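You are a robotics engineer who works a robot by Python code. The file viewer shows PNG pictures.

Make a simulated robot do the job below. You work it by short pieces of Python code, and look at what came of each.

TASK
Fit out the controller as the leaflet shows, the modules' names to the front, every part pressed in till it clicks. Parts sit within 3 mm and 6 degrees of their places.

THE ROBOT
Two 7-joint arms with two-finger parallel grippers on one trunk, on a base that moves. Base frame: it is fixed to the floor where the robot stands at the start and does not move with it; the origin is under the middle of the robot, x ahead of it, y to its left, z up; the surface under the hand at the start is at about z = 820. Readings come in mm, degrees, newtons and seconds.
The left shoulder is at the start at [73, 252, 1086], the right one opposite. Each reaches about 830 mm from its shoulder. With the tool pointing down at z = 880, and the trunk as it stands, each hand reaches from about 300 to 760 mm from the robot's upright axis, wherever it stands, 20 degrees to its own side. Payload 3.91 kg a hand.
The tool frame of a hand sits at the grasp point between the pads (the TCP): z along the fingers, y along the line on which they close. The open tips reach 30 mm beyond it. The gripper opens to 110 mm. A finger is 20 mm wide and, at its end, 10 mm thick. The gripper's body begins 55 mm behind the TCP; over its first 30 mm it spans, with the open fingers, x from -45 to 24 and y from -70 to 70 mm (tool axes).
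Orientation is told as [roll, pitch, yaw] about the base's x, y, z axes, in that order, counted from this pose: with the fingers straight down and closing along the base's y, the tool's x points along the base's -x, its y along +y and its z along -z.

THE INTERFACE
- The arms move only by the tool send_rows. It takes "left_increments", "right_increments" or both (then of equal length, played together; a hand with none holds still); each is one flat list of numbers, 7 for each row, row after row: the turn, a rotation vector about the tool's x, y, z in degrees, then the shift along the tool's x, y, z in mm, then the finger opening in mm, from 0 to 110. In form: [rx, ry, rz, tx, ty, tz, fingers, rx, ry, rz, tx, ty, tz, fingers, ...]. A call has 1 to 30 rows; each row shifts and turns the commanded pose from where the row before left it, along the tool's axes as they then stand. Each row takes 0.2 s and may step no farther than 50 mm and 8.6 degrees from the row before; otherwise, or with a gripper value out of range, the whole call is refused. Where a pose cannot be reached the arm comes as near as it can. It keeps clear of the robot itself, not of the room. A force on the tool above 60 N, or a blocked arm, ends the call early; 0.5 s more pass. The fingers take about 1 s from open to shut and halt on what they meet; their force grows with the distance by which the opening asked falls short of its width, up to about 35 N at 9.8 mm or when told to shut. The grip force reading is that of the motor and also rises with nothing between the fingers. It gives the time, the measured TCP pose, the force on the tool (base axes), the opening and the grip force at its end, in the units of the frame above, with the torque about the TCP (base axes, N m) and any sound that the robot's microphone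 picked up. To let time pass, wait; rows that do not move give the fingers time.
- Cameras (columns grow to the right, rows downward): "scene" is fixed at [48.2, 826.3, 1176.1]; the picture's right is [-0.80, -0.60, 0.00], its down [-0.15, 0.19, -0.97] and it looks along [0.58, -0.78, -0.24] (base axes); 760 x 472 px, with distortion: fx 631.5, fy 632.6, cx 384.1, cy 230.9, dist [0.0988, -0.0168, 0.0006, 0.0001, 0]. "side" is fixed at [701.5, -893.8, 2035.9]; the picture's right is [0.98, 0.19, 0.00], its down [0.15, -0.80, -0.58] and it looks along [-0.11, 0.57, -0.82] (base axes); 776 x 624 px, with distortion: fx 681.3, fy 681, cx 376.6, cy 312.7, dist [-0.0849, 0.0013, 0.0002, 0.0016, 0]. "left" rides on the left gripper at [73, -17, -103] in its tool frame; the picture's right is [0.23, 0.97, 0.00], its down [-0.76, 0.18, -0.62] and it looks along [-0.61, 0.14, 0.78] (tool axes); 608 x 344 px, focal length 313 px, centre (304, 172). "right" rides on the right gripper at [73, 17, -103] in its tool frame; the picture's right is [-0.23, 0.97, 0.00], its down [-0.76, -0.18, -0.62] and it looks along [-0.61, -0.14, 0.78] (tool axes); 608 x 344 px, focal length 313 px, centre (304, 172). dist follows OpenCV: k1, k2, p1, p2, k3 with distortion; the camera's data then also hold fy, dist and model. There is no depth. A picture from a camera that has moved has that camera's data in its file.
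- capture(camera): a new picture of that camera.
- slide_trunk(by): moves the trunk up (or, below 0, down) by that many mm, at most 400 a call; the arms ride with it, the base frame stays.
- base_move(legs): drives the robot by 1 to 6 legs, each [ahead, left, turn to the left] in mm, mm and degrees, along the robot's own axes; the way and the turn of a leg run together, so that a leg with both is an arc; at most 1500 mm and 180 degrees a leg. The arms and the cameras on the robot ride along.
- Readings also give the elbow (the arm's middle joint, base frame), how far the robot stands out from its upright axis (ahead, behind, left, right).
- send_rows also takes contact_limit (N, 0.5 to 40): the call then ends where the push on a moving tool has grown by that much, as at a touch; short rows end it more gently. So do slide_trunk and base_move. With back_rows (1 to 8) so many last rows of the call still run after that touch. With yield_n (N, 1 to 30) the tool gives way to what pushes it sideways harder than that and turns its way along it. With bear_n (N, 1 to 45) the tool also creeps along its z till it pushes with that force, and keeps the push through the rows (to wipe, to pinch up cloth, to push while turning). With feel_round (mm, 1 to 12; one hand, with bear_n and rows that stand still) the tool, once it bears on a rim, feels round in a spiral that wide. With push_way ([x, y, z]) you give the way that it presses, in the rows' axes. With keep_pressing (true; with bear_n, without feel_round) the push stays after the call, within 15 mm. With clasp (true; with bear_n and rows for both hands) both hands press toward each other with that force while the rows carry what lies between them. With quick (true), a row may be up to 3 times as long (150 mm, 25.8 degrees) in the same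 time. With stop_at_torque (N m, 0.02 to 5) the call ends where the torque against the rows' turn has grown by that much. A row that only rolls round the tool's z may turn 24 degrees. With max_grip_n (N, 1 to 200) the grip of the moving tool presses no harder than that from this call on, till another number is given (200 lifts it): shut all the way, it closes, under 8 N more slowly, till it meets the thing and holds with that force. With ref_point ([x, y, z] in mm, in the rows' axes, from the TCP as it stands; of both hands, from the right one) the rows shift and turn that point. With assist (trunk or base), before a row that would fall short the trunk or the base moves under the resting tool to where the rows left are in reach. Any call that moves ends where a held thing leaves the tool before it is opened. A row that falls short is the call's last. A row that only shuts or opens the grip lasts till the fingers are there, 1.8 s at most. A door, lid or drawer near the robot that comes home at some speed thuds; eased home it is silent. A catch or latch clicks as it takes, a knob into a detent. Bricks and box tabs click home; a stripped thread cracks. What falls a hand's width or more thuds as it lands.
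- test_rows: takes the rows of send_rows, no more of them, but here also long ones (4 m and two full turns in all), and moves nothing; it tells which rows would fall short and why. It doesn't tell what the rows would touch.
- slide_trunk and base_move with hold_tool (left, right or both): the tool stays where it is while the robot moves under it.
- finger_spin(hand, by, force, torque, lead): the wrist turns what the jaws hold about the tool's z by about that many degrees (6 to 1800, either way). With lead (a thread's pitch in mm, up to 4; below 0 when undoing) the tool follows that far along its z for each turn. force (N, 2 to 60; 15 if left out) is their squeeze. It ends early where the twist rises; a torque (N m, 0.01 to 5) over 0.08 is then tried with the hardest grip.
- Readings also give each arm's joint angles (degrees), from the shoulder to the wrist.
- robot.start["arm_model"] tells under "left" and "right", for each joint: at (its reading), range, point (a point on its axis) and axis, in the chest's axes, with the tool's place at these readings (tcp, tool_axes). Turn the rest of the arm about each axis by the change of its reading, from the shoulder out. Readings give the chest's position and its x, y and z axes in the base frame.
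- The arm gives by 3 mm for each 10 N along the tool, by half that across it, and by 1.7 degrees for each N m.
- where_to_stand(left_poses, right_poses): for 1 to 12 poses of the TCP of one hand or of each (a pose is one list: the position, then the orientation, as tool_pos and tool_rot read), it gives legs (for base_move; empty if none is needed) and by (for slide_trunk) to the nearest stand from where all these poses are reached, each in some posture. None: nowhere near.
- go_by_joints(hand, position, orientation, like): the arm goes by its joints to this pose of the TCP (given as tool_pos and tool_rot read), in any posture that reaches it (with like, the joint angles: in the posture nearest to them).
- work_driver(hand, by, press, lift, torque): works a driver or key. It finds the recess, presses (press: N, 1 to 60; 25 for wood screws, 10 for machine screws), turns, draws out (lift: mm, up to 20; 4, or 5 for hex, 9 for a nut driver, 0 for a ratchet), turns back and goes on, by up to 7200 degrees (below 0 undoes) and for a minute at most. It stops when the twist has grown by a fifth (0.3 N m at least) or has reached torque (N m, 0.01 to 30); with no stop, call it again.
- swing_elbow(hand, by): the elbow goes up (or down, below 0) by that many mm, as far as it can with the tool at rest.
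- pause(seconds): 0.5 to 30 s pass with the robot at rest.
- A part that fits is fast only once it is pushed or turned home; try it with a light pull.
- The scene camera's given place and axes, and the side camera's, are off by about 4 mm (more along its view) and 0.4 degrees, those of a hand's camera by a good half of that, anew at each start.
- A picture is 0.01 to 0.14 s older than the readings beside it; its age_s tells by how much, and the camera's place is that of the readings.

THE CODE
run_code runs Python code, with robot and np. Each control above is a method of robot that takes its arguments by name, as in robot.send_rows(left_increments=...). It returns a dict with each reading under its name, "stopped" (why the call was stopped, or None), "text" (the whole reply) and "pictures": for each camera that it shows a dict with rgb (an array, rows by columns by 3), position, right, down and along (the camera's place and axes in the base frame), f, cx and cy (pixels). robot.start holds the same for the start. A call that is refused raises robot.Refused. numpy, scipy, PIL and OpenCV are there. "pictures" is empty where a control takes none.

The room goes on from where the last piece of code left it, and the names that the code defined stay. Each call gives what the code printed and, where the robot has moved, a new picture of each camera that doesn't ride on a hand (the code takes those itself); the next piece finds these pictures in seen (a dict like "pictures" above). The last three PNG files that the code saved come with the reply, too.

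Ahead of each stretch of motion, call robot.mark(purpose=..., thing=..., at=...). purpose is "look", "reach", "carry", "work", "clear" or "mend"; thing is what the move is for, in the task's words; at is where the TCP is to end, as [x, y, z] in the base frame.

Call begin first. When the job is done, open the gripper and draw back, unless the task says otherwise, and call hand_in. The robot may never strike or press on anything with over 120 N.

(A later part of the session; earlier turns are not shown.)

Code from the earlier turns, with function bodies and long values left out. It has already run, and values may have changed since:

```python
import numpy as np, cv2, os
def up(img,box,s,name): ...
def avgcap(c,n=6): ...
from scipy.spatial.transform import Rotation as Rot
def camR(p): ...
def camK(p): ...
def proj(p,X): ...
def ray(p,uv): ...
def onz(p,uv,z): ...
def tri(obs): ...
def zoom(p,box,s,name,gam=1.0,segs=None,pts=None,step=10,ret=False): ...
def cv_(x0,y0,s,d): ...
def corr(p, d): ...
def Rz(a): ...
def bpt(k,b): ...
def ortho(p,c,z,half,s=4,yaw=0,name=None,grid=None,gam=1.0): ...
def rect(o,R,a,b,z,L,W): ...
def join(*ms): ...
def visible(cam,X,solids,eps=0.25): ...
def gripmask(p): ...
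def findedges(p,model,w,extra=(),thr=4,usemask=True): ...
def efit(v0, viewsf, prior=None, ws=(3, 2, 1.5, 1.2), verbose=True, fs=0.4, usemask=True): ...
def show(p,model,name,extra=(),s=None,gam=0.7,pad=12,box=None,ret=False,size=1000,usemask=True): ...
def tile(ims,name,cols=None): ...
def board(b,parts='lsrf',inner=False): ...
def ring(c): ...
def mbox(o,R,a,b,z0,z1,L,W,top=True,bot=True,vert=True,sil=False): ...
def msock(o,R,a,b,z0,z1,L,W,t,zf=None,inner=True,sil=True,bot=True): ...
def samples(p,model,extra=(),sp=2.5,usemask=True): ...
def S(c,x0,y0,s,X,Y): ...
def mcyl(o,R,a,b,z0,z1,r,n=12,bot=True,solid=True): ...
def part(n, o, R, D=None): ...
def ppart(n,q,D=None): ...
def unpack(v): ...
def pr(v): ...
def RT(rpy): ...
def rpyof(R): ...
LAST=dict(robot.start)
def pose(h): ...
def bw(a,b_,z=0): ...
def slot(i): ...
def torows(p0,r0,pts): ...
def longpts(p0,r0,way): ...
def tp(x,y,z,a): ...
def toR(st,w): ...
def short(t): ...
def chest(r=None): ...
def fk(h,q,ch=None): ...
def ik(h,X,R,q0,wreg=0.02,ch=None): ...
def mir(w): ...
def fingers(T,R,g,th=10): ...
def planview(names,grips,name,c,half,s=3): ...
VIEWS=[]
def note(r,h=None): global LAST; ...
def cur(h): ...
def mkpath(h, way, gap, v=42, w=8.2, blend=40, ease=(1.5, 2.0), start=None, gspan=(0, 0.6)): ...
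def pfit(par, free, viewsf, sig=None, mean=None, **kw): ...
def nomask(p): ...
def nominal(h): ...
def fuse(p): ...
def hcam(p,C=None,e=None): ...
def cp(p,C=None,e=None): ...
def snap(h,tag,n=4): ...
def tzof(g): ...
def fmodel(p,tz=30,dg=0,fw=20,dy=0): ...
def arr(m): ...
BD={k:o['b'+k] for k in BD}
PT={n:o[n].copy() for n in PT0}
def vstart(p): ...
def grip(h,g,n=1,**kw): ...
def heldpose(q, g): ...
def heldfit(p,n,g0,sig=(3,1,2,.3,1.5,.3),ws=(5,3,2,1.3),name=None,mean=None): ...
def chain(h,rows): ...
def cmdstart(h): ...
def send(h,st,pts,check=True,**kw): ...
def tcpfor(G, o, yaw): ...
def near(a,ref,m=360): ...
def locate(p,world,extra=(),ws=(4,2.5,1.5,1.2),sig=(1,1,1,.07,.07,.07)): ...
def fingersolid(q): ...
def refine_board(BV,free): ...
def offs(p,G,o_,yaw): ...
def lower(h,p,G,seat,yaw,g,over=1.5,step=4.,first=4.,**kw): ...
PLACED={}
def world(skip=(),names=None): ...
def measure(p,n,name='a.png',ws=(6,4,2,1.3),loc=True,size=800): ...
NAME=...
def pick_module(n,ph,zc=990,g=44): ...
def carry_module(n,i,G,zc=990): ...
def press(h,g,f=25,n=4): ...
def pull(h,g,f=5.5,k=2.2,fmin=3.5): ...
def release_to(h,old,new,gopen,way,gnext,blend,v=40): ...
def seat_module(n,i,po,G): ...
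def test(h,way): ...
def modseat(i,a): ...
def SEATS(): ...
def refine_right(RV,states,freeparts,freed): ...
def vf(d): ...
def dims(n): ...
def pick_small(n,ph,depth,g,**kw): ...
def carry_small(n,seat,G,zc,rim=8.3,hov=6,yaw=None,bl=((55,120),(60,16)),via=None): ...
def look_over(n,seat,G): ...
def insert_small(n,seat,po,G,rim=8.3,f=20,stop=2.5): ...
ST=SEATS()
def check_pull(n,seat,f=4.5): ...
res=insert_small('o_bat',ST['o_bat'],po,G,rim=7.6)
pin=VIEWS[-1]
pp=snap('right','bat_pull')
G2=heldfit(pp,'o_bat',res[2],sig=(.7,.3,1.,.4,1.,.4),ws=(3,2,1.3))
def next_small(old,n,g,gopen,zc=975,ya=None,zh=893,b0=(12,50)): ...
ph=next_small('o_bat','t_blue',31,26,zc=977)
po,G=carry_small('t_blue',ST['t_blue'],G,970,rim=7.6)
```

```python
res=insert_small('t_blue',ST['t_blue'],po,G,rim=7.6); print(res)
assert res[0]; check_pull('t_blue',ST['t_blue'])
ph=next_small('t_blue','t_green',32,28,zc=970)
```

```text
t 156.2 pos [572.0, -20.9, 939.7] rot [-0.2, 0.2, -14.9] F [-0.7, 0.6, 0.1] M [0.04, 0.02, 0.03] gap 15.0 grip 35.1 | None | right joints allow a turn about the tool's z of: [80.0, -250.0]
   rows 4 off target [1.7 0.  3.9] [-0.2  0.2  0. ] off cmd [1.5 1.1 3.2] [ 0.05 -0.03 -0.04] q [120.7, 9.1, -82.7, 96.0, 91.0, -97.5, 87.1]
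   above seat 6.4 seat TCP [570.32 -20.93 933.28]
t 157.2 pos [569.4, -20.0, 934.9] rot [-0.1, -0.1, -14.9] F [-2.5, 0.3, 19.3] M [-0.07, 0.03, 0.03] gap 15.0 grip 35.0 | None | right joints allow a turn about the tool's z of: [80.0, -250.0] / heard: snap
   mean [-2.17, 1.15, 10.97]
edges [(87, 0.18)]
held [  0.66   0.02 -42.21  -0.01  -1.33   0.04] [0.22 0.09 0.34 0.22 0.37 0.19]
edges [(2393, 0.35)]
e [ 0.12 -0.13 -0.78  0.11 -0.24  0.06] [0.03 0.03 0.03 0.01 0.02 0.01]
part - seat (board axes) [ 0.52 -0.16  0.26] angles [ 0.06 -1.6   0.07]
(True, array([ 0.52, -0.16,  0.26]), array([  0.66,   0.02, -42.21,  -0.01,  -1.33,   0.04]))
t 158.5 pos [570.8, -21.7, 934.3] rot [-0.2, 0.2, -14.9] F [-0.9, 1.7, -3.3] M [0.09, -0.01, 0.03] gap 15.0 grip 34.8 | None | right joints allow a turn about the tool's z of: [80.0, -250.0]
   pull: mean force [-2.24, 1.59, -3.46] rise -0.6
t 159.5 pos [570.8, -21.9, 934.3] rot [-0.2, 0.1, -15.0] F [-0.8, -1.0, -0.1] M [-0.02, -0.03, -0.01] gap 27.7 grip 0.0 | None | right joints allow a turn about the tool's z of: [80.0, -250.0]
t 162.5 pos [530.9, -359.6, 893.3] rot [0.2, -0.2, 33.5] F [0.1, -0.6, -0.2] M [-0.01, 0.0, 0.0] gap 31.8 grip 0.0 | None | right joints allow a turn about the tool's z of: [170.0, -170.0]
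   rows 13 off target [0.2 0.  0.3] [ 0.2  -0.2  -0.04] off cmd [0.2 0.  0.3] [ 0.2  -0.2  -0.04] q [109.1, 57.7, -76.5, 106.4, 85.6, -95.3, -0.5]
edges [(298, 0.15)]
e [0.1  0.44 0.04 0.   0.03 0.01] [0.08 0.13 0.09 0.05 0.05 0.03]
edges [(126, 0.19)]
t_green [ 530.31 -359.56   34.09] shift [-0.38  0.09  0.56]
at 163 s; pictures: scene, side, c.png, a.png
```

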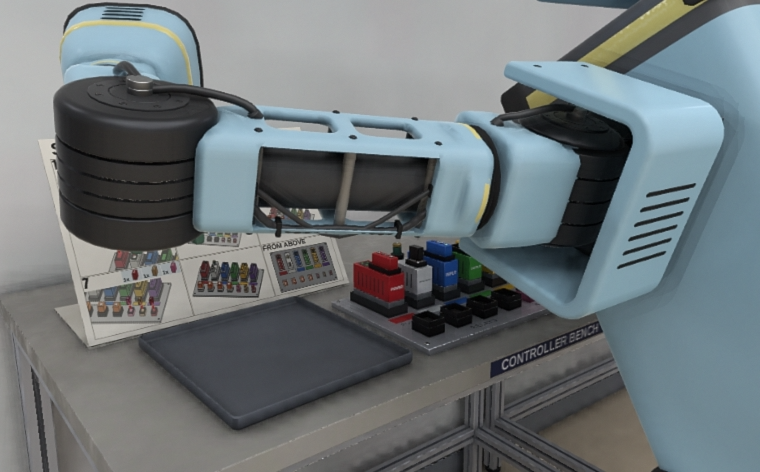

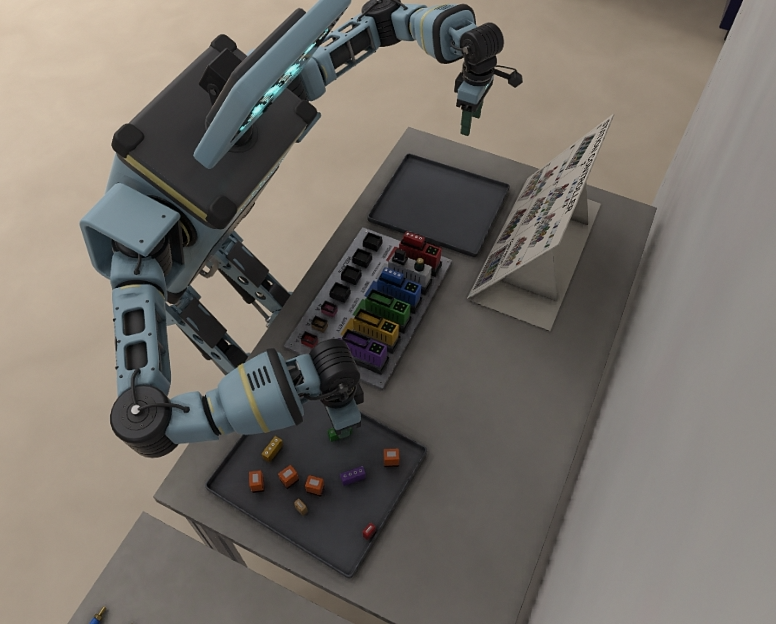

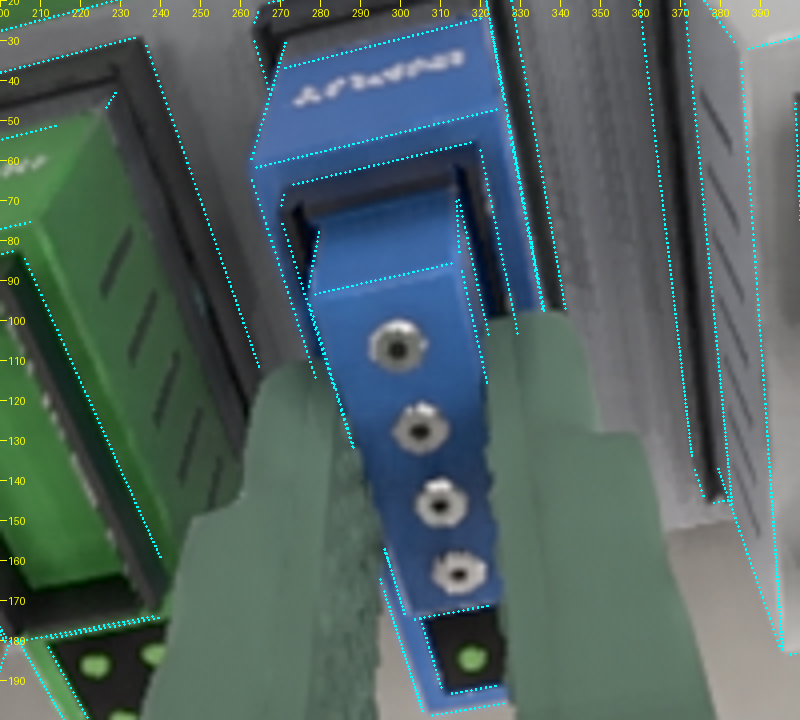

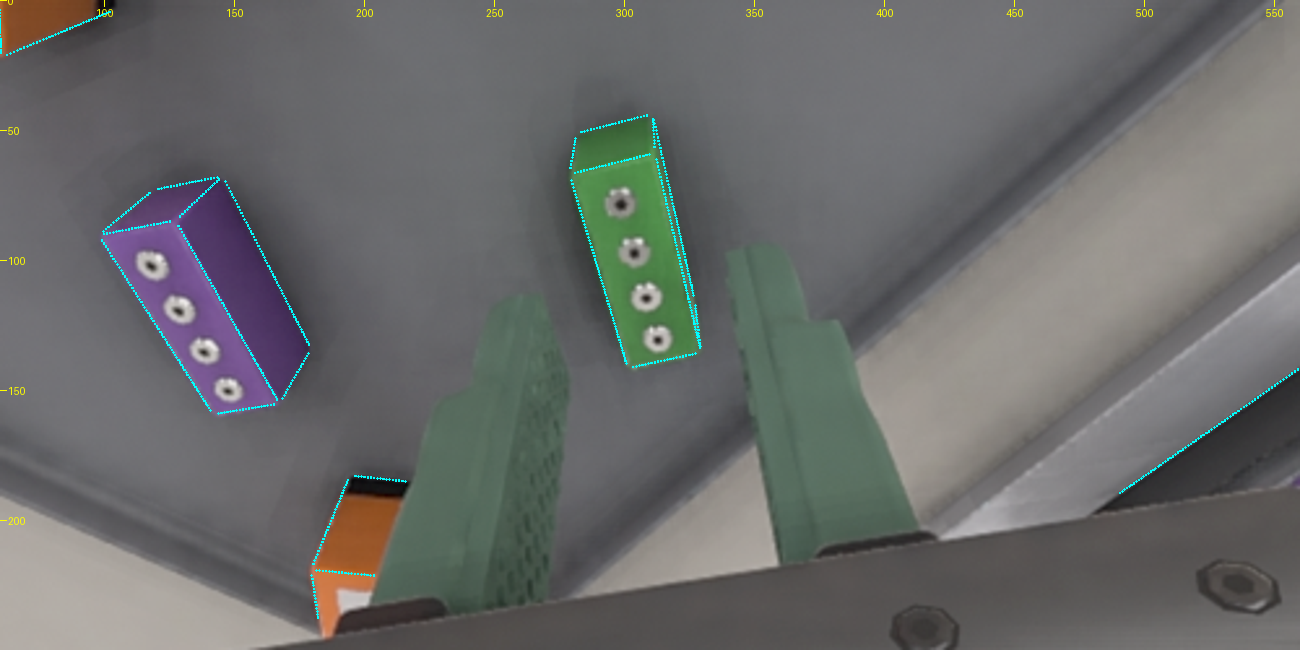

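```python
G=pick_small('t_green',ph,11,32)
po,G=carry_small('t_green',ST['t_green'],G,970,rim=7.6,bl=((55,100),(60,16)))
```

```text
t 163.7 pos [529.9, -360.1, 865.3] rot [0.2, 0.3, 34.0] F [0.0, -0.5, -0.3] M [0.04, -0.04, -0.01] gap 31.8 grip 0.0 | None | right joints allow a turn about the tool's z of: [170.0, -170.0]
   rows 5 off target [-0.4 -0.5  0.1] [ 0.2   0.3  -0.09] off cmd [0.3 0.4 0.2] [ 0.4   0.13 -0.1 ] q [106.2, 57.5, -77.5, 105.9, 83.0, -92.8, -1.4]
t 164.5 pos [529.6, -359.9, 865.5] rot [-0.2, 0.3, 34.0] F [0.9, -0.5, 1.1] M [-0.01, -0.02, -0.01] gap 14.6 grip 35.1 | None | right joints allow a turn about the tool's z of: [170.0, -170.0]
edges [(68, 0.16)]
held [  0.59  -0.15 -42.68  -0.1   -0.73  -0.12] [0.3  0.15 0.44 0.35 0.34 0.23]
   grip depth 10.2
t 167.3 pos [555.9, -74.6, 948.7] rot [0.4, 0.3, -14.7] F [0.0, 0.0, 0.9] M [0.03, 0.01, 0.01] gap 14.6 grip 35.1 | None | right joints allow a turn about the tool's z of: [90.0, -250.0]
   rows 12 off target [ 0.5 -0.1  1.5] [0.4  0.3  0.08] off cmd [ 0.5 -0.1  1.5] [0.4  0.3  0.08] q [119.8, 18.8, -81.3, 104.0, 91.9, -98.2, 85.3]
edges [(59, 0.21)]
held [  0.51   0.12 -42.8   -0.51  -0.35   0.38] [0.17 0.11 0.33 0.32 0.35 0.23]
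edges [(2096, 0.35)]
e [-0.25 -0.36 -0.55 -0.05 -0.22  0.04] [0.05 0.03 0.03 0.02 0.03 0.01]
part - seat (board axes) [-0.38 -0.19 14.63] angles [-0.14 -0.33  0.61]
at 167 s; pictures: scene, side, b.png, a.png
```

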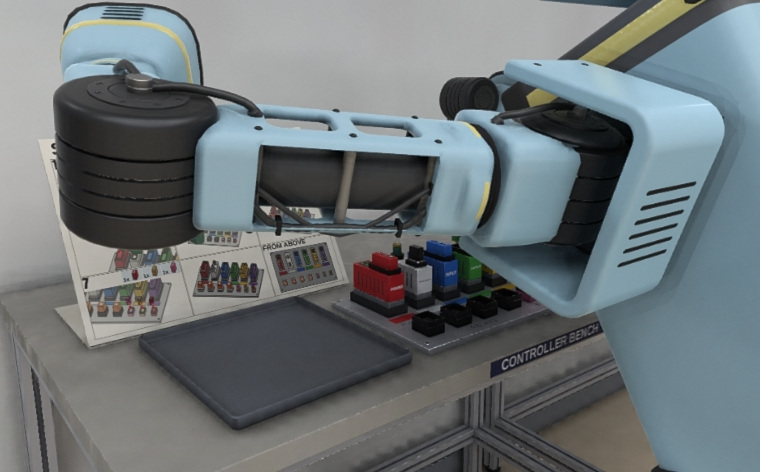

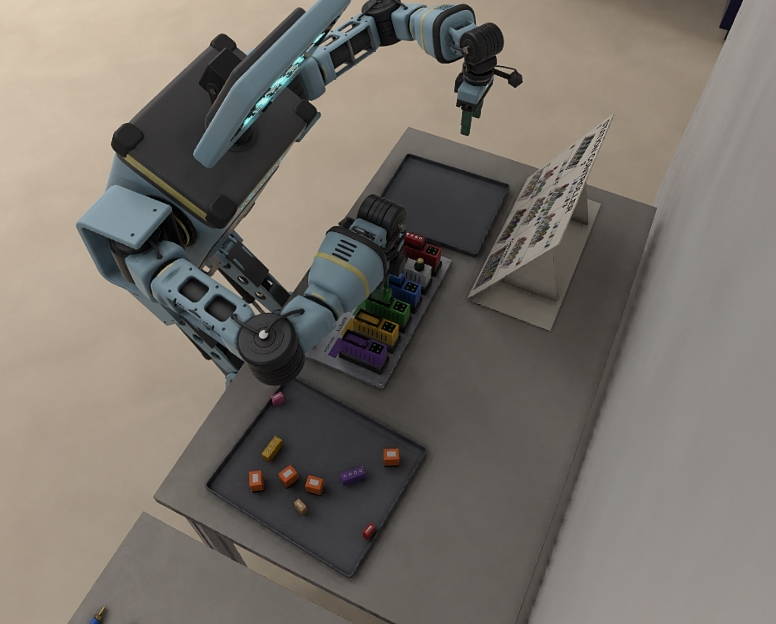

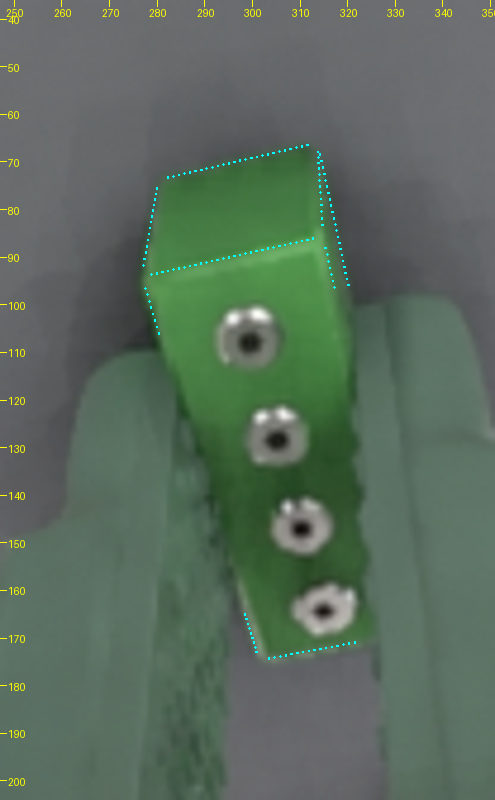

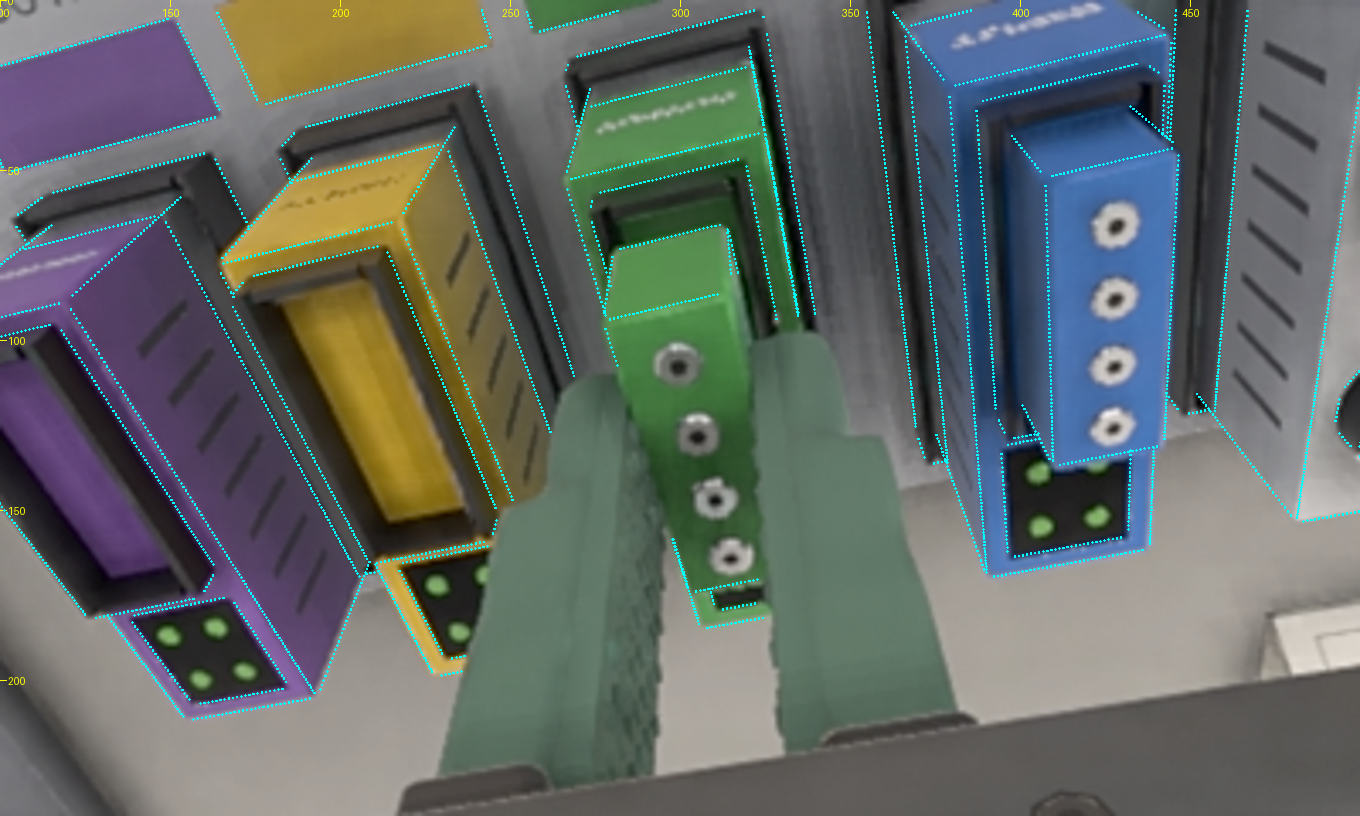

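```python
res=insert_small('t_green',ST['t_green'],po,G,rim=7.6); print(res)
assert res[0]; check_pull('t_green',ST['t_green'])
ph=next_small('t_green','t_yellow',32,28,zc=970,zh=895)
```

```text
t 168.5 pos [556.8, -74.0, 937.1] rot [0.0, -0.1, -14.7] F [-0.4, 0.6, -0.4] M [-0.02, 0.0, -0.03] gap 14.6 grip 35.1 | None | right joints allow a turn about the tool's z of: [80.0, -250.0]
   rows 4 off target [1.4 0.7 0.9] [ 0.  -0.1  0.2] off cmd [1.  0.2 2. ] [ 0.37 -0.08  0.31] q [119.6, 18.7, -83.1, 104.3, 90.9, -96.6, 85.4]
   above seat 3.4 seat TCP [555.38 -74.74 933.71]
t 169.5 pos [555.5, -75.0, 933.7] rot [0.1, 0.0, -14.7] F [-0.4, -2.4, 18.7] M [-0.01, 0.34, 0.05] gap 14.6 grip 35.3 | None | right joints allow a turn about the tool's z of: [90.0, -250.0] / heard: snap
   mean [-0.14, -1.38, 12.32]
edges [(68, 0.17)]
held [  1.09  -0.14 -42.07  -0.32  -1.7   -0.01] [0.23 0.1  0.35 0.24 0.4  0.21]
edges [(2104, 0.36)]
e [-0.44  0.69 -0.64  0.1  -0.22  0.08] [0.04 0.03 0.03 0.02 0.03 0.01]
part - seat (board axes) [ 0.6  -0.03  0.06] angles [-0.11 -1.93  0.24]
(True, array([ 0.6 , -0.03,  0.06]), array([  1.09,  -0.14, -42.07,  -0.32,  -1.7 ,  -0.01]))
t 170.8 pos [555.6, -75.1, 933.8] rot [0.0, 0.1, -14.7] F [0.6, 0.9, -5.6] M [0.07, 0.03, 0.02] gap 14.6 grip 35.2 | None | right joints allow a turn about the tool's z of: [80.0, -250.0]
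   pull: mean force [0.47, 0.1, -5.29] rise 0.1
t 171.8 pos [555.7, -75.0, 933.9] rot [0.1, 0.1, -14.7] F [0.8, -0.1, 0.1] M [0.0, 0.01, -0.01] gap 27.8 grip 0.1 | None | right joints allow a turn about the tool's z of: [80.0, -250.0]
t 175.1 pos [413.4, -418.8, 896.5] rot [-0.1, 0.1, 68.5] F [-0.4, 0.9, 0.2] M [0.0, 0.0, -0.01] gap 32.0 grip 0.1 | None | right joints allow a turn about the tool's z of: [210.0, -130.0]
   rows 15 off target [0.2 0.7 1.5] [-0.1   0.1  -0.39] off cmd [0.2 0.7 1.5] [-0.1   0.1  -0.39] q [103.0, 81.1, -72.7, 122.5, 87.8, -91.8, -42.3]
edges [(553, 0.28)]
e [ 0.66 -1.34  0.05 -0.05  0.03  0.15] [0.07 0.07 0.13 0.05 0.04 0.02]
edges [(121, 0.19)]
t_yellow [ 412.81 -420.14   69.09] shift [-0.36 -0.66  0.19]
at 175 s; pictures: scene, side, c.png, a.png
```

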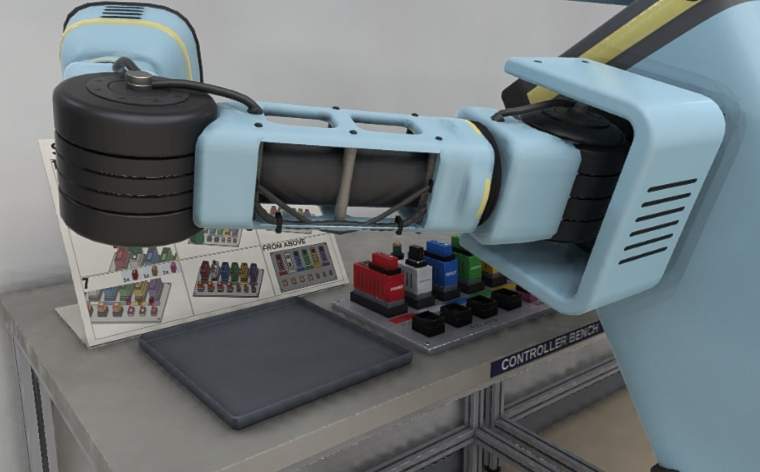

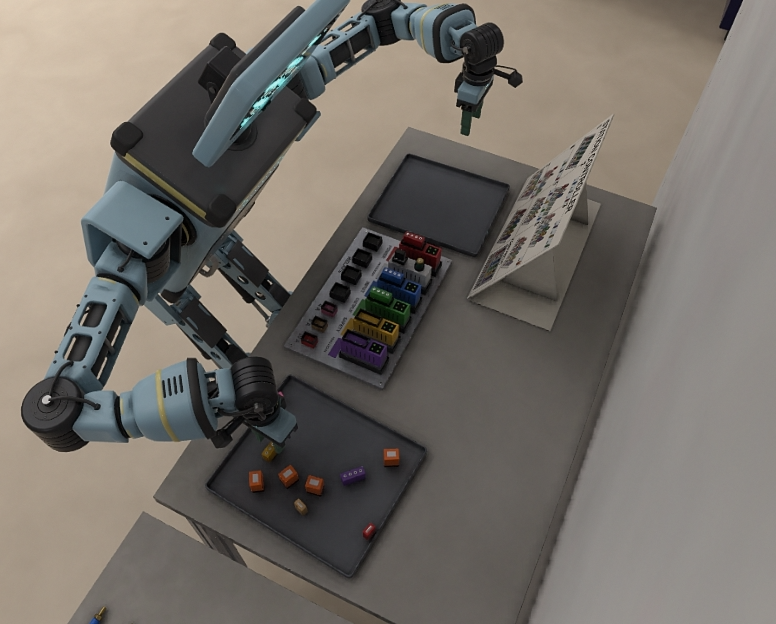

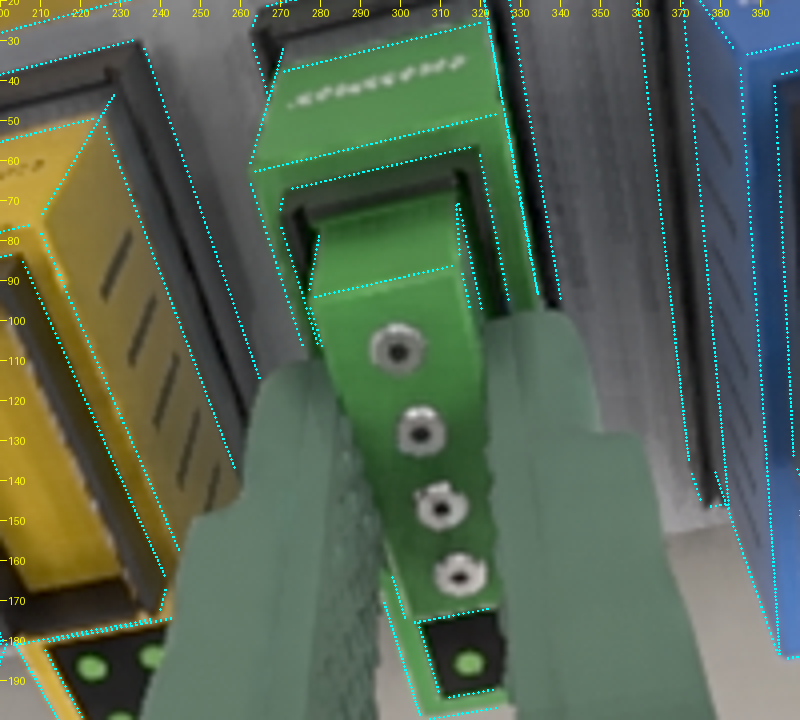

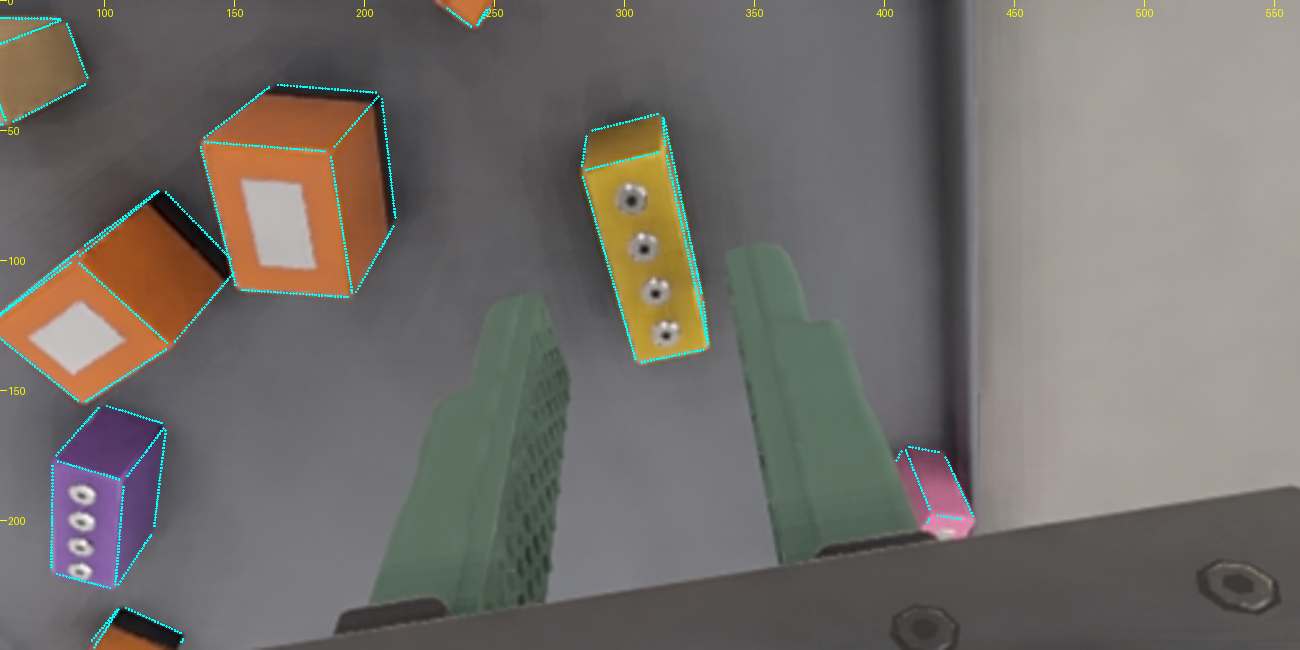

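```python
G=pick_small('t_yellow',ph,11,32)
po,G=carry_small('t_yellow',ST['t_yellow'],G,970,rim=7.6,bl=((55,110),(50,16)))
```

```text
t 176.3 pos [411.8, -419.0, 867.6] rot [-0.1, 0.2, 69.0] F [0.3, 0.2, 0.3] M [0.0, -0.01, -0.04] gap 32.0 grip 0.2 | None | right joints allow a turn about the tool's z of: [210.0, -130.0]
   rows 5 off target [-1.   1.1  2.4] [-0.1   0.2  -0.09] off cmd [0.3 0.4 3.2] [-0.17  0.36 -0.36] q [99.4, 81.4, -74.5, 122.7, 84.5, -87.5, -42.7]
t 176.9 pos [412.0, -419.0, 867.5] rot [-0.1, 0.2, 69.0] F [0.0, 0.3, -0.7] M [0.01, 0.0, 0.01] gap 14.7 grip 35.0 | None | right joints allow a turn about the tool's z of: [210.0, -130.0]
edges [(101, 0.16)]
held [ -0.     0.13 -42.72   0.12  -0.77  -0.09] [0.23 0.09 0.35 0.23 0.28 0.18]
   grip depth 10.2
t 180.5 pos [539.9, -129.5, 946.7] rot [0.1, 0.1, -14.4] F [0.9, -0.5, 0.2] M [-0.01, 0.0, 0.0] gap 14.7 grip 35.4 | None | right joints allow a turn about the tool's z of: [90.0, -250.0]
   rows 16 off target [-1.6 -0.5 -0.5] [0.1  0.1  0.41] off cmd [-1.6 -0.5 -0.5] [0.1  0.1  0.41] q [119.4, 28.1, -79.6, 110.6, 92.5, -99.5, 82.3]
edges [(93, 0.19)]
held [ -0.15   0.13 -42.52   0.25  -0.56  -0.28] [0.17 0.09 0.31 0.23 0.45 0.2 ]
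edges [(1628, 0.34)]
e [-0.45 -0.08 -0.99  0.02 -0.3  -0.05] [0.05 0.04 0.04 0.02 0.03 0.02]
part - seat (board axes) [-2.11 -0.91 12.66] angles [ 0.42 -0.77  0.1 ]
at 181 s; pictures: scene, side, b.png, a.png
```

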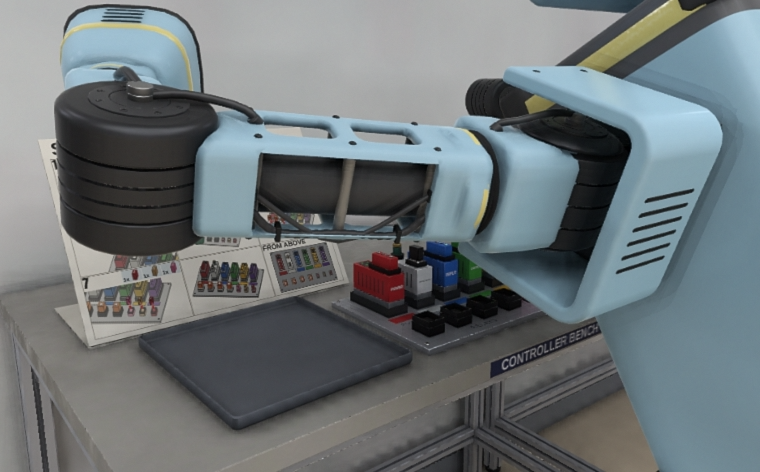

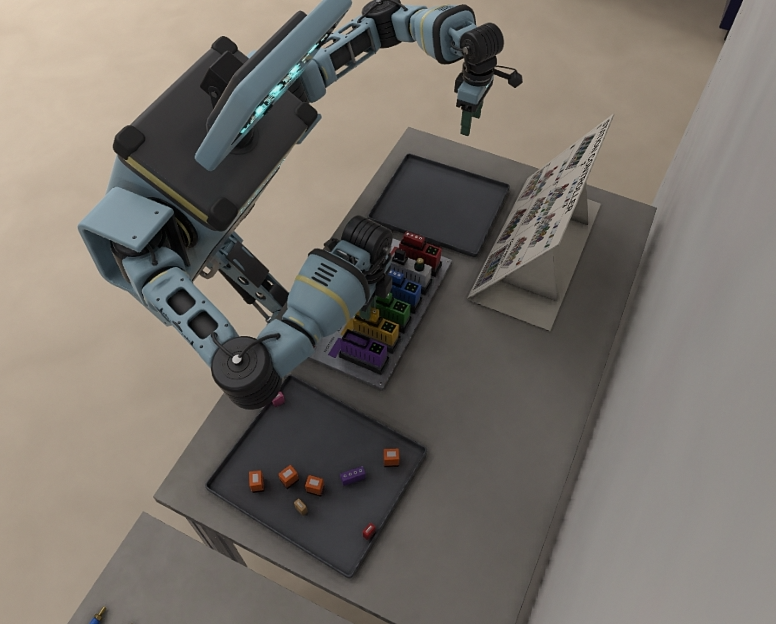

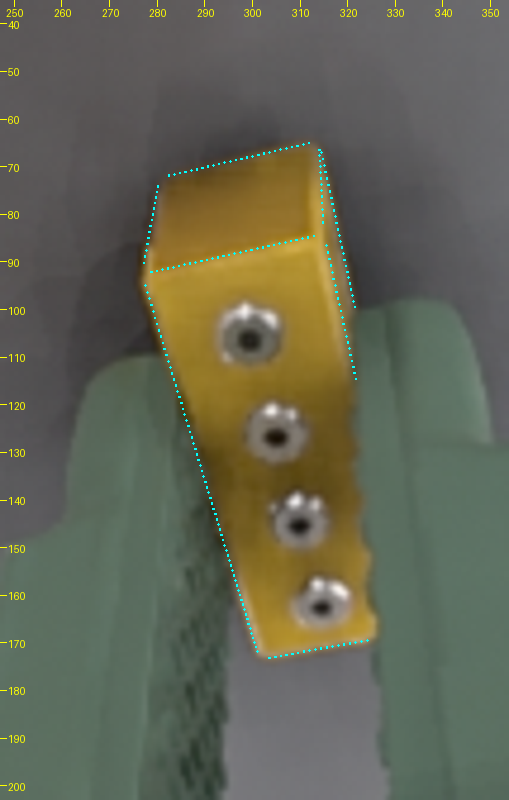

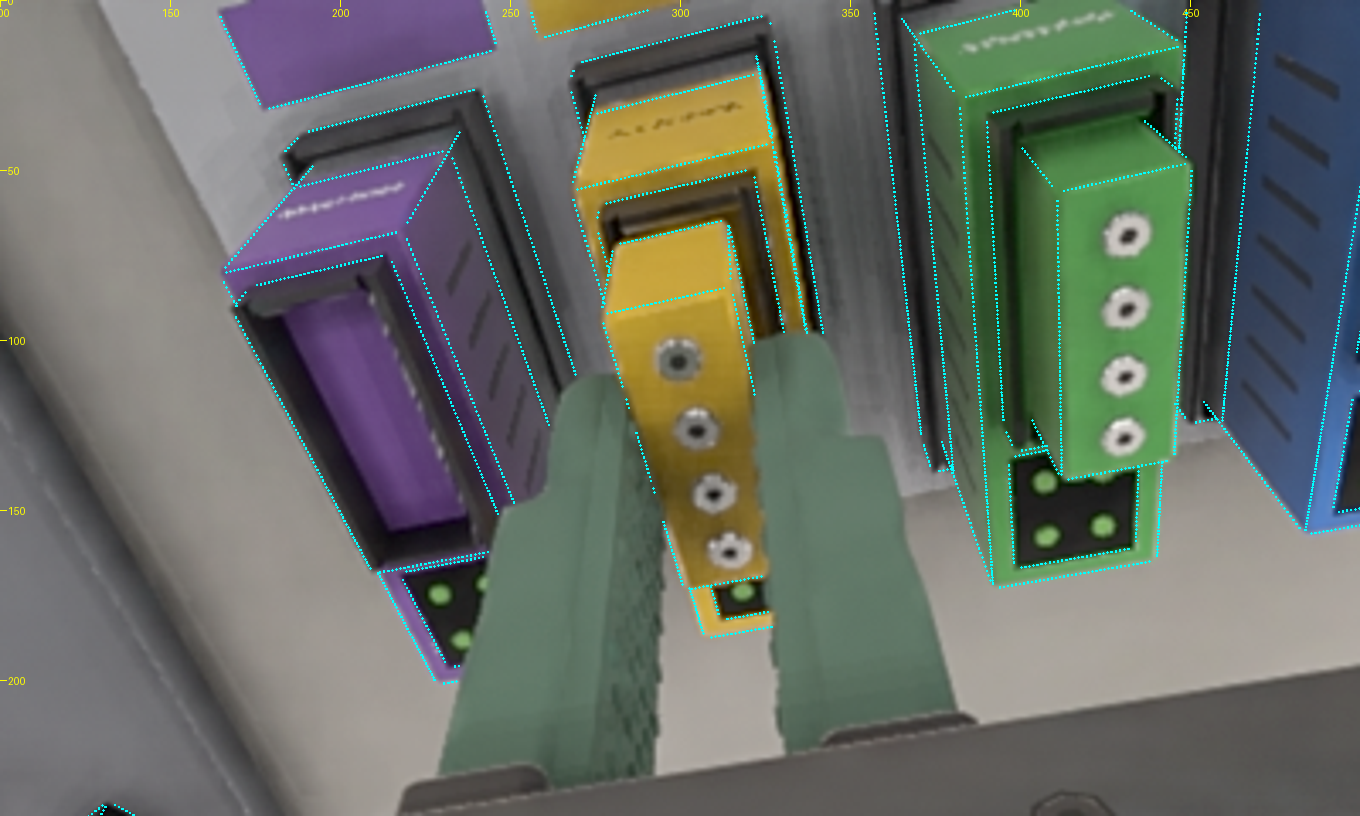

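```python
res=insert_small('t_yellow',ST['t_yellow'],po,G,rim=7.6); print(res)
assert res[0]; check_pull('t_yellow',ST['t_yellow'])
ph=next_small('t_yellow','t_purple',32,28,zc=970,zh=895)
```

```text
t 181.7 pos [542.5, -128.6, 937.2] rot [0.1, 0.1, -15.0] F [0.0, -0.5, -0.4] M [0.0, 0.02, -0.01] gap 14.7 grip 35.6 | None | right joints allow a turn about the tool's z of: [90.0, -250.0]
   rows 4 off target [0.9 0.5 1.3] [ 0.1  0.1 -0.1] off cmd [-1.4  0.   0.1] [ 0.27 -0.11  0.19] q [118.5, 27.9, -80.3, 110.2, 91.3, -98.8, 82.5]
   above seat 3.8 seat TCP [ 541.62 -129.05  933.44]
t 182.7 pos [541.6, -128.9, 935.6] rot [-0.2, 0.1, -15.0] F [-2.4, -2.5, 20.5] M [-0.13, 0.22, 0.0] gap 14.7 grip 34.5 | None | right joints allow a turn about the tool's z of: [90.0, -250.0] / heard: snap
   mean [-1.72, -2.11, 14.0]
edges [(84, 0.12)]
held [  0.83  -0.   -43.08   0.1   -1.81  -0.01] [0.17 0.09 0.31 0.22 0.32 0.19]
edges [(1673, 0.34)]
e [-0.29  0.17 -1.24 -0.04 -0.3  -0.02] [0.04 0.03 0.03 0.02 0.03 0.02]
part - seat (board axes) [0.54 0.15 0.08] angles [ 0.04 -2.02 -0.16]
(True, array([0.54, 0.15, 0.08]), array([  0.83,  -0.  , -43.08,   0.1 ,  -1.81,  -0.01]))
t 184.0 pos [542.6, -129.0, 938.3] rot [-0.1, 0.2, -15.0] F [-0.9, -0.6, -0.2] M [0.01, -0.01, -0.02] gap 14.7 grip 34.9 | None | right joints allow a turn about the tool's z of: [90.0, -250.0] / heard: pop
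   pull: mean force [-0.77, -0.8, -1.13] rise 2.7
Traceback (most recent call last):
  File "code69", line 3, in <module>
    assert res[0]; check_pull('t_yellow',ST['t_yellow'])
                   ~~~~~~~~~~^^^^^^^^^^^^^^^^^^^^^^^^^^^
  File "code61", line 4, in check_pull
    r,rise=pull('right',0,f,2.05,2.0); assert rise<1.0 and r['right_mean force'][2]<-2
                                              ^^^^^^^^^^^^^^^^^^^^^^^^^^^^^^^^^^^^^^^^
AssertionError
at 184 s; pictures: scene, side, c.png
```

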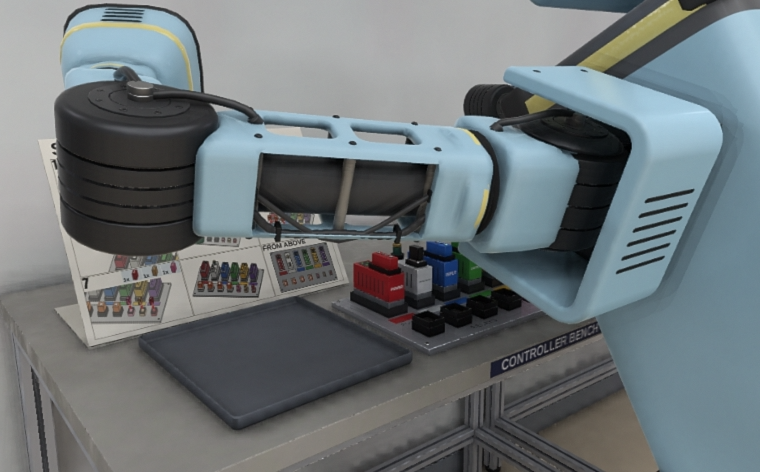

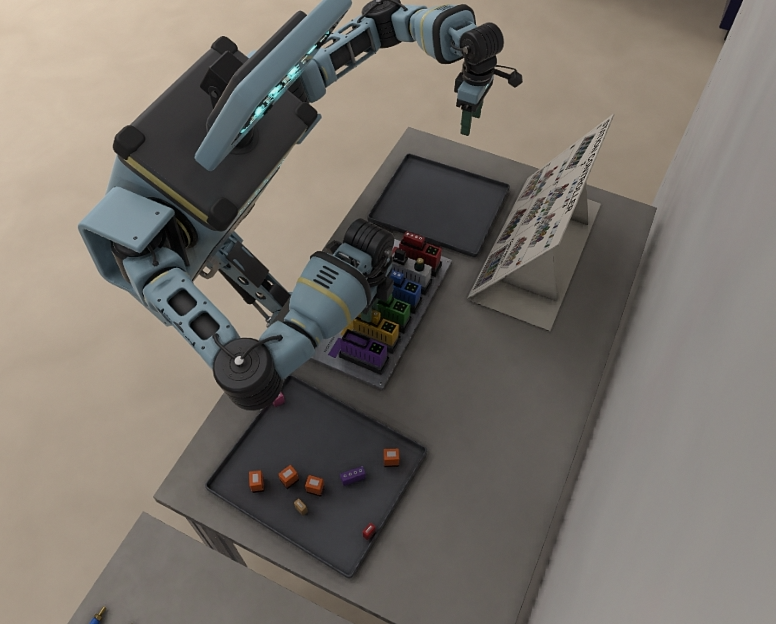

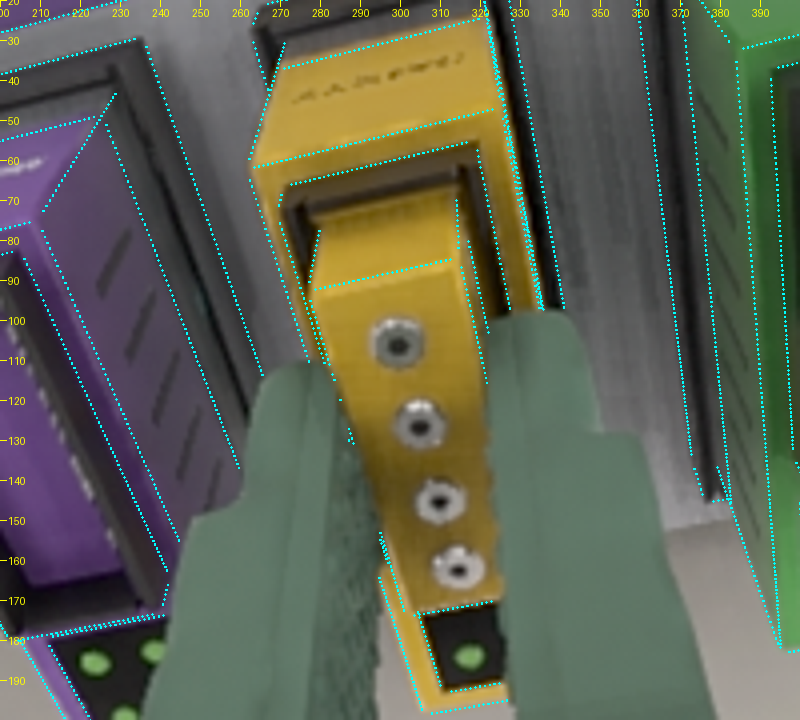

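```python
pin=[p for p in VIEWS if p['tag']=='t_yellow_in'][-1]
pp=snap('right','ty_pop'); G2=heldfit(pp,'t_yellow',G,sig=(.7,.3,.5,.4,.5,.4),ws=(3,2,1.3)); hp=part('t_yellow',*heldpose(cp(pp),G2))
locate(pp,world(skip=['t_yellow','m_yellow']),hp[1]+ppart('m_yellow',PT['m_yellow'])[1]); offs(pp,G2,ST['t_yellow'],BD['yaw'])
def posefit(views,n,extra=(),sig=(1,1,2,1,1,1)):
    q0=PT[n]
    f=lambda d:part(n,np.r_[q0[:2],q0[3]]+Rz(q0[2])@d['d'][:3],Rz(q0[2])@Rot.from_euler('xyz',d['d'][3:],degrees=True).as_matrix())
    ex=list(world(skip=[n]+[k for k in PT if k not in PLACED])[1])+list(extra)
    o=pfit({'d':np.zeros(6)},['d'],lambda d:[(cp(p),f(d),ex) for p in views],sig={'d':sig},ws=(4,2.5,1.5,1.2),verbose=False); print(n,o['d'],pfit.sd['d']); return o['d']
posefit([pp],'m_yellow',hp[1]); posefit([pp],'m_green',hp[1]); posefit([pp],'m_purple',hp[1])
tile([zoom(pin,(230,0,370,210),4.5,None,.6,ret=True),zoom(pp,(230,0,370,210),4.5,None,.6,ret=True)],'a.png')
```

```text
edges [(92, 0.35)]
held [  0.2    0.09 -42.57   0.08  -0.75  -0.24] [0.25 0.09 0.32 0.23 0.4  0.24]
edges [(1435, 0.31)]
e [-0.46  0.2  -0.55  0.01 -0.2  -0.09] [0.05 0.03 0.03 0.02 0.03 0.02]
part - seat (board axes) [0.4  0.62 3.69] angles [ 0.11 -0.83 -0.45]
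m_yellow [-1.24  0.26  0.77 -0.09  0.87 -0.53] [0.14 0.07 0.23 0.08 0.11 0.08]
m_green [-0.46 -0.24 -0.25 -0.27  0.52  0.04] [0.32 0.19 0.3  0.17 0.2  0.1 ]
m_purple [-0.85  1.03  0.71  0.53  0.5   0.  ] [0.22 0.35 0.3  0.27 0.17 0.14]
at 184 s; pictures: a.png
```

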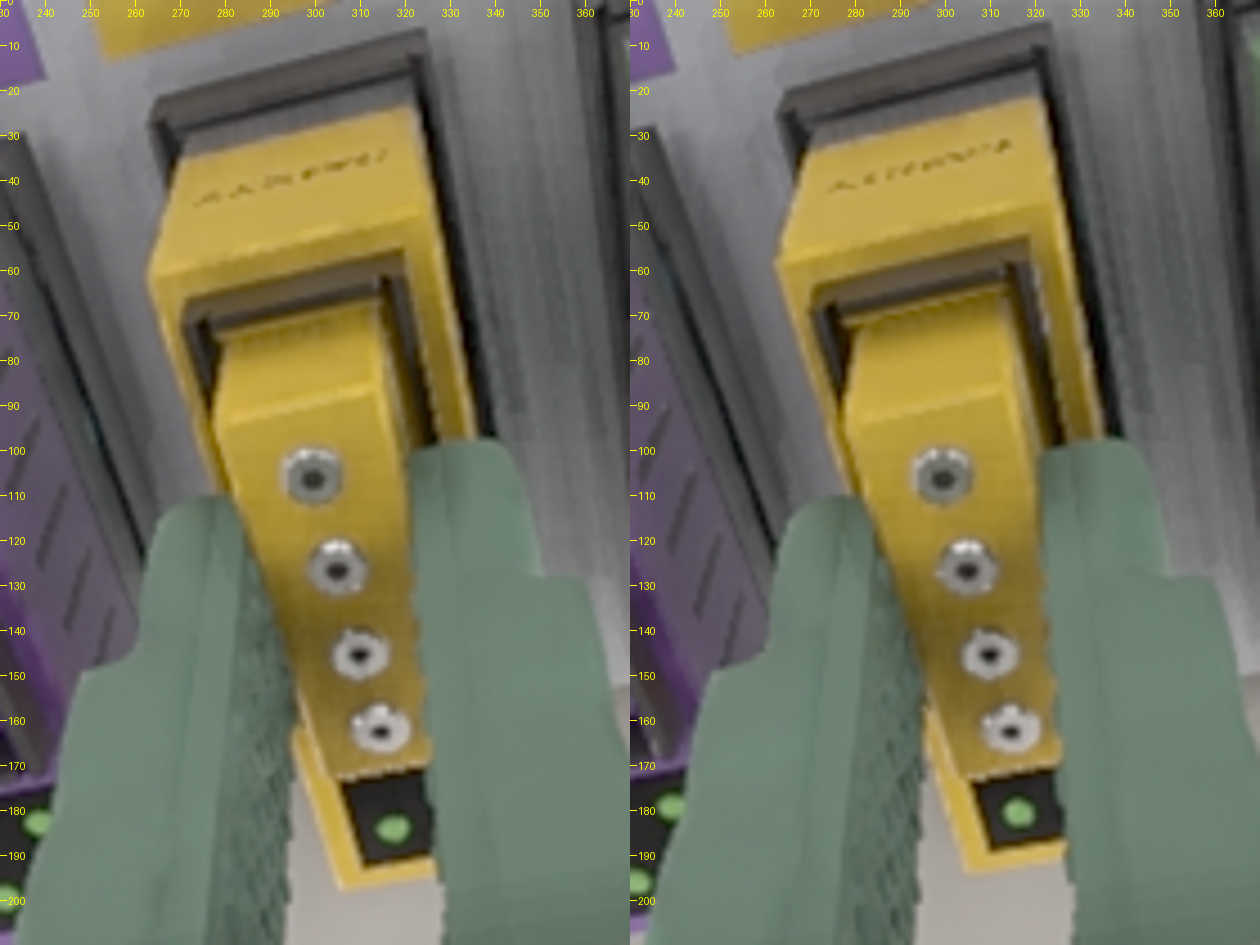

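```python
def pull2(h,g,f=4.0):
    z0=LAST[h+'_tool_pos'][2]; F=LAST[h+'_wrist_force'][2]; txt=''
    for it in range(3):
        d=(F+1.5)/2.35 if it==0 else (F+f)/2.3
        ws=(.4,.35,.25,0,0,0) if d>4 else (.6,.4,0,0,0)
        r=robot.send_rows(**{h+'_increments':sum([[0,0,0,0,0,-d*w,float(g)] for w in ws],[])}); note(r,h); txt+=r['text']
        rise=r[h+'_tool_pos'][2]-z0; F=r[h+'_mean force'][2]
        print('   pull: mean force',r.get(h+'_mean force'),'rise',round(rise,1))
        if F<-f+1.3 or 'heard' in txt or rise>2.2: break
    return F,rise,txt
def check_pull(n,seat,f=4.0):
    robot.mark(purpose='work',thing=NAME[n]+': light pull',at=[float(x) for x in LAST['right_tool_pos']])
    F,rise,txt=pull2('right',0,f); assert 'heard' not in txt and F<-2.5 and rise<2.2,'came free'
    PT[n]=PLACED[n]=np.r_[seat[:2],BD['yaw'],seat[2]]
p,r=cur('right')
robot.mark(purpose='mend',thing=NAME['t_yellow']+': lift clear and press home again',at=[float(p[0]),float(p[1]),float(p[2]+7)])
r=robot.send_rows(right_increments=[0,0,0,0,0,-4,0, 0,0,0,0,0,-4,0]); note(r,'right')
po,G=look_over('t_yellow',ST['t_yellow'],G)
res=insert_small('t_yellow',ST['t_yellow'],po,G,rim=7.6,f=24); print(res)
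assert res[0]; check_pull('t_yellow',ST['t_yellow'])
```

```text
t 184.8 pos [543.1, -128.2, 947.2] rot [0.1, 0.1, -14.9] F [0.0, -0.3, -0.4] M [-0.03, 0.02, 0.05] gap 14.7 grip 35.1 | None | right joints allow a turn about the tool's z of: [90.0, -250.0]
edges [(88, 0.24)]
held [ -0.25   0.01 -42.12   0.55  -0.66  -0.73] [0.17 0.09 0.31 0.22 0.44 0.21]
edges [(1659, 0.34)]
e [-1.04  0.01 -0.27  0.02 -0.29 -0.08] [0.05 0.03 0.04 0.02 0.03 0.02]
part - seat (board axes) [ 0.49  0.92 13.34] angles [ 0.74 -0.85 -0.86]
t 186.0 pos [543.1, -129.4, 937.8] rot [-0.2, 0.5, -15.1] F [0.2, 1.7, 0.7] M [0.09, 0.0, -0.07] gap 14.7 grip 34.9 | None | right joints allow a turn about the tool's z of: [90.0, -250.0]
   rows 4 off target [ 1.4 -0.4  2.3] [-0.2  0.5 -0.2] off cmd [-0.2 -0.1 11.6] [ 0.15  0.09 -0.03] q [118.1, 27.8, -79.9, 110.0, 91.3, -99.4, 82.4]
   above seat 4.8 seat TCP [ 541.74 -128.96  933.03]
t 186.9 pos [542.3, -129.5, 934.8] rot [-0.2, 0.0, -15.0] F [1.3, -0.1, 24.1] M [0.0, 0.14, -0.02] gap 14.7 grip 35.0 | None | right joints allow a turn about the tool's z of: [90.0, -250.0] / heard: snap
   mean [1.14, 0.57, 15.24]
edges [(91, 0.16)]
held [  0.82   0.03 -43.08   0.18  -1.71  -0.03] [0.17 0.09 0.31 0.22 0.35 0.19]
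edges [(1646, 0.3)]
e [-0.42  0.7  -1.01  0.06 -0.23 -0.06] [0.04 0.03 0.03 0.02 0.03 0.02]
part - seat (board axes) [0.54 0.02 0.03] angles [ 0.16 -1.92 -0.23]
(True, array([0.54, 0.02, 0.03]), array([  0.82,   0.03, -43.08,   0.18,  -1.71,  -0.03]))
t 188.2 pos [542.4, -129.5, 934.8] rot [-0.1, 0.2, -15.1] F [2.2, 2.7, -0.3] M [0.1, -0.11, 0.01] gap 14.7 grip 34.7 | None | right joints allow a turn about the tool's z of: [90.0, -250.0]
   pull: mean force [2.29, 1.58, -0.25] rise 0.0
t 189.3 pos [542.4, -129.5, 934.9] rot [-0.1, 0.2, -15.1] F [2.4, 1.6, -4.5] M [0.1, -0.17, 0.0] gap 14.7 grip 34.9 | None | right joints allow a turn about the tool's z of: [90.0, -250.0]
   pull: mean force [2.46, 1.62, -3.8] rise 0.1
at 189 s; pictures: scene, side, a.png, c.png
```

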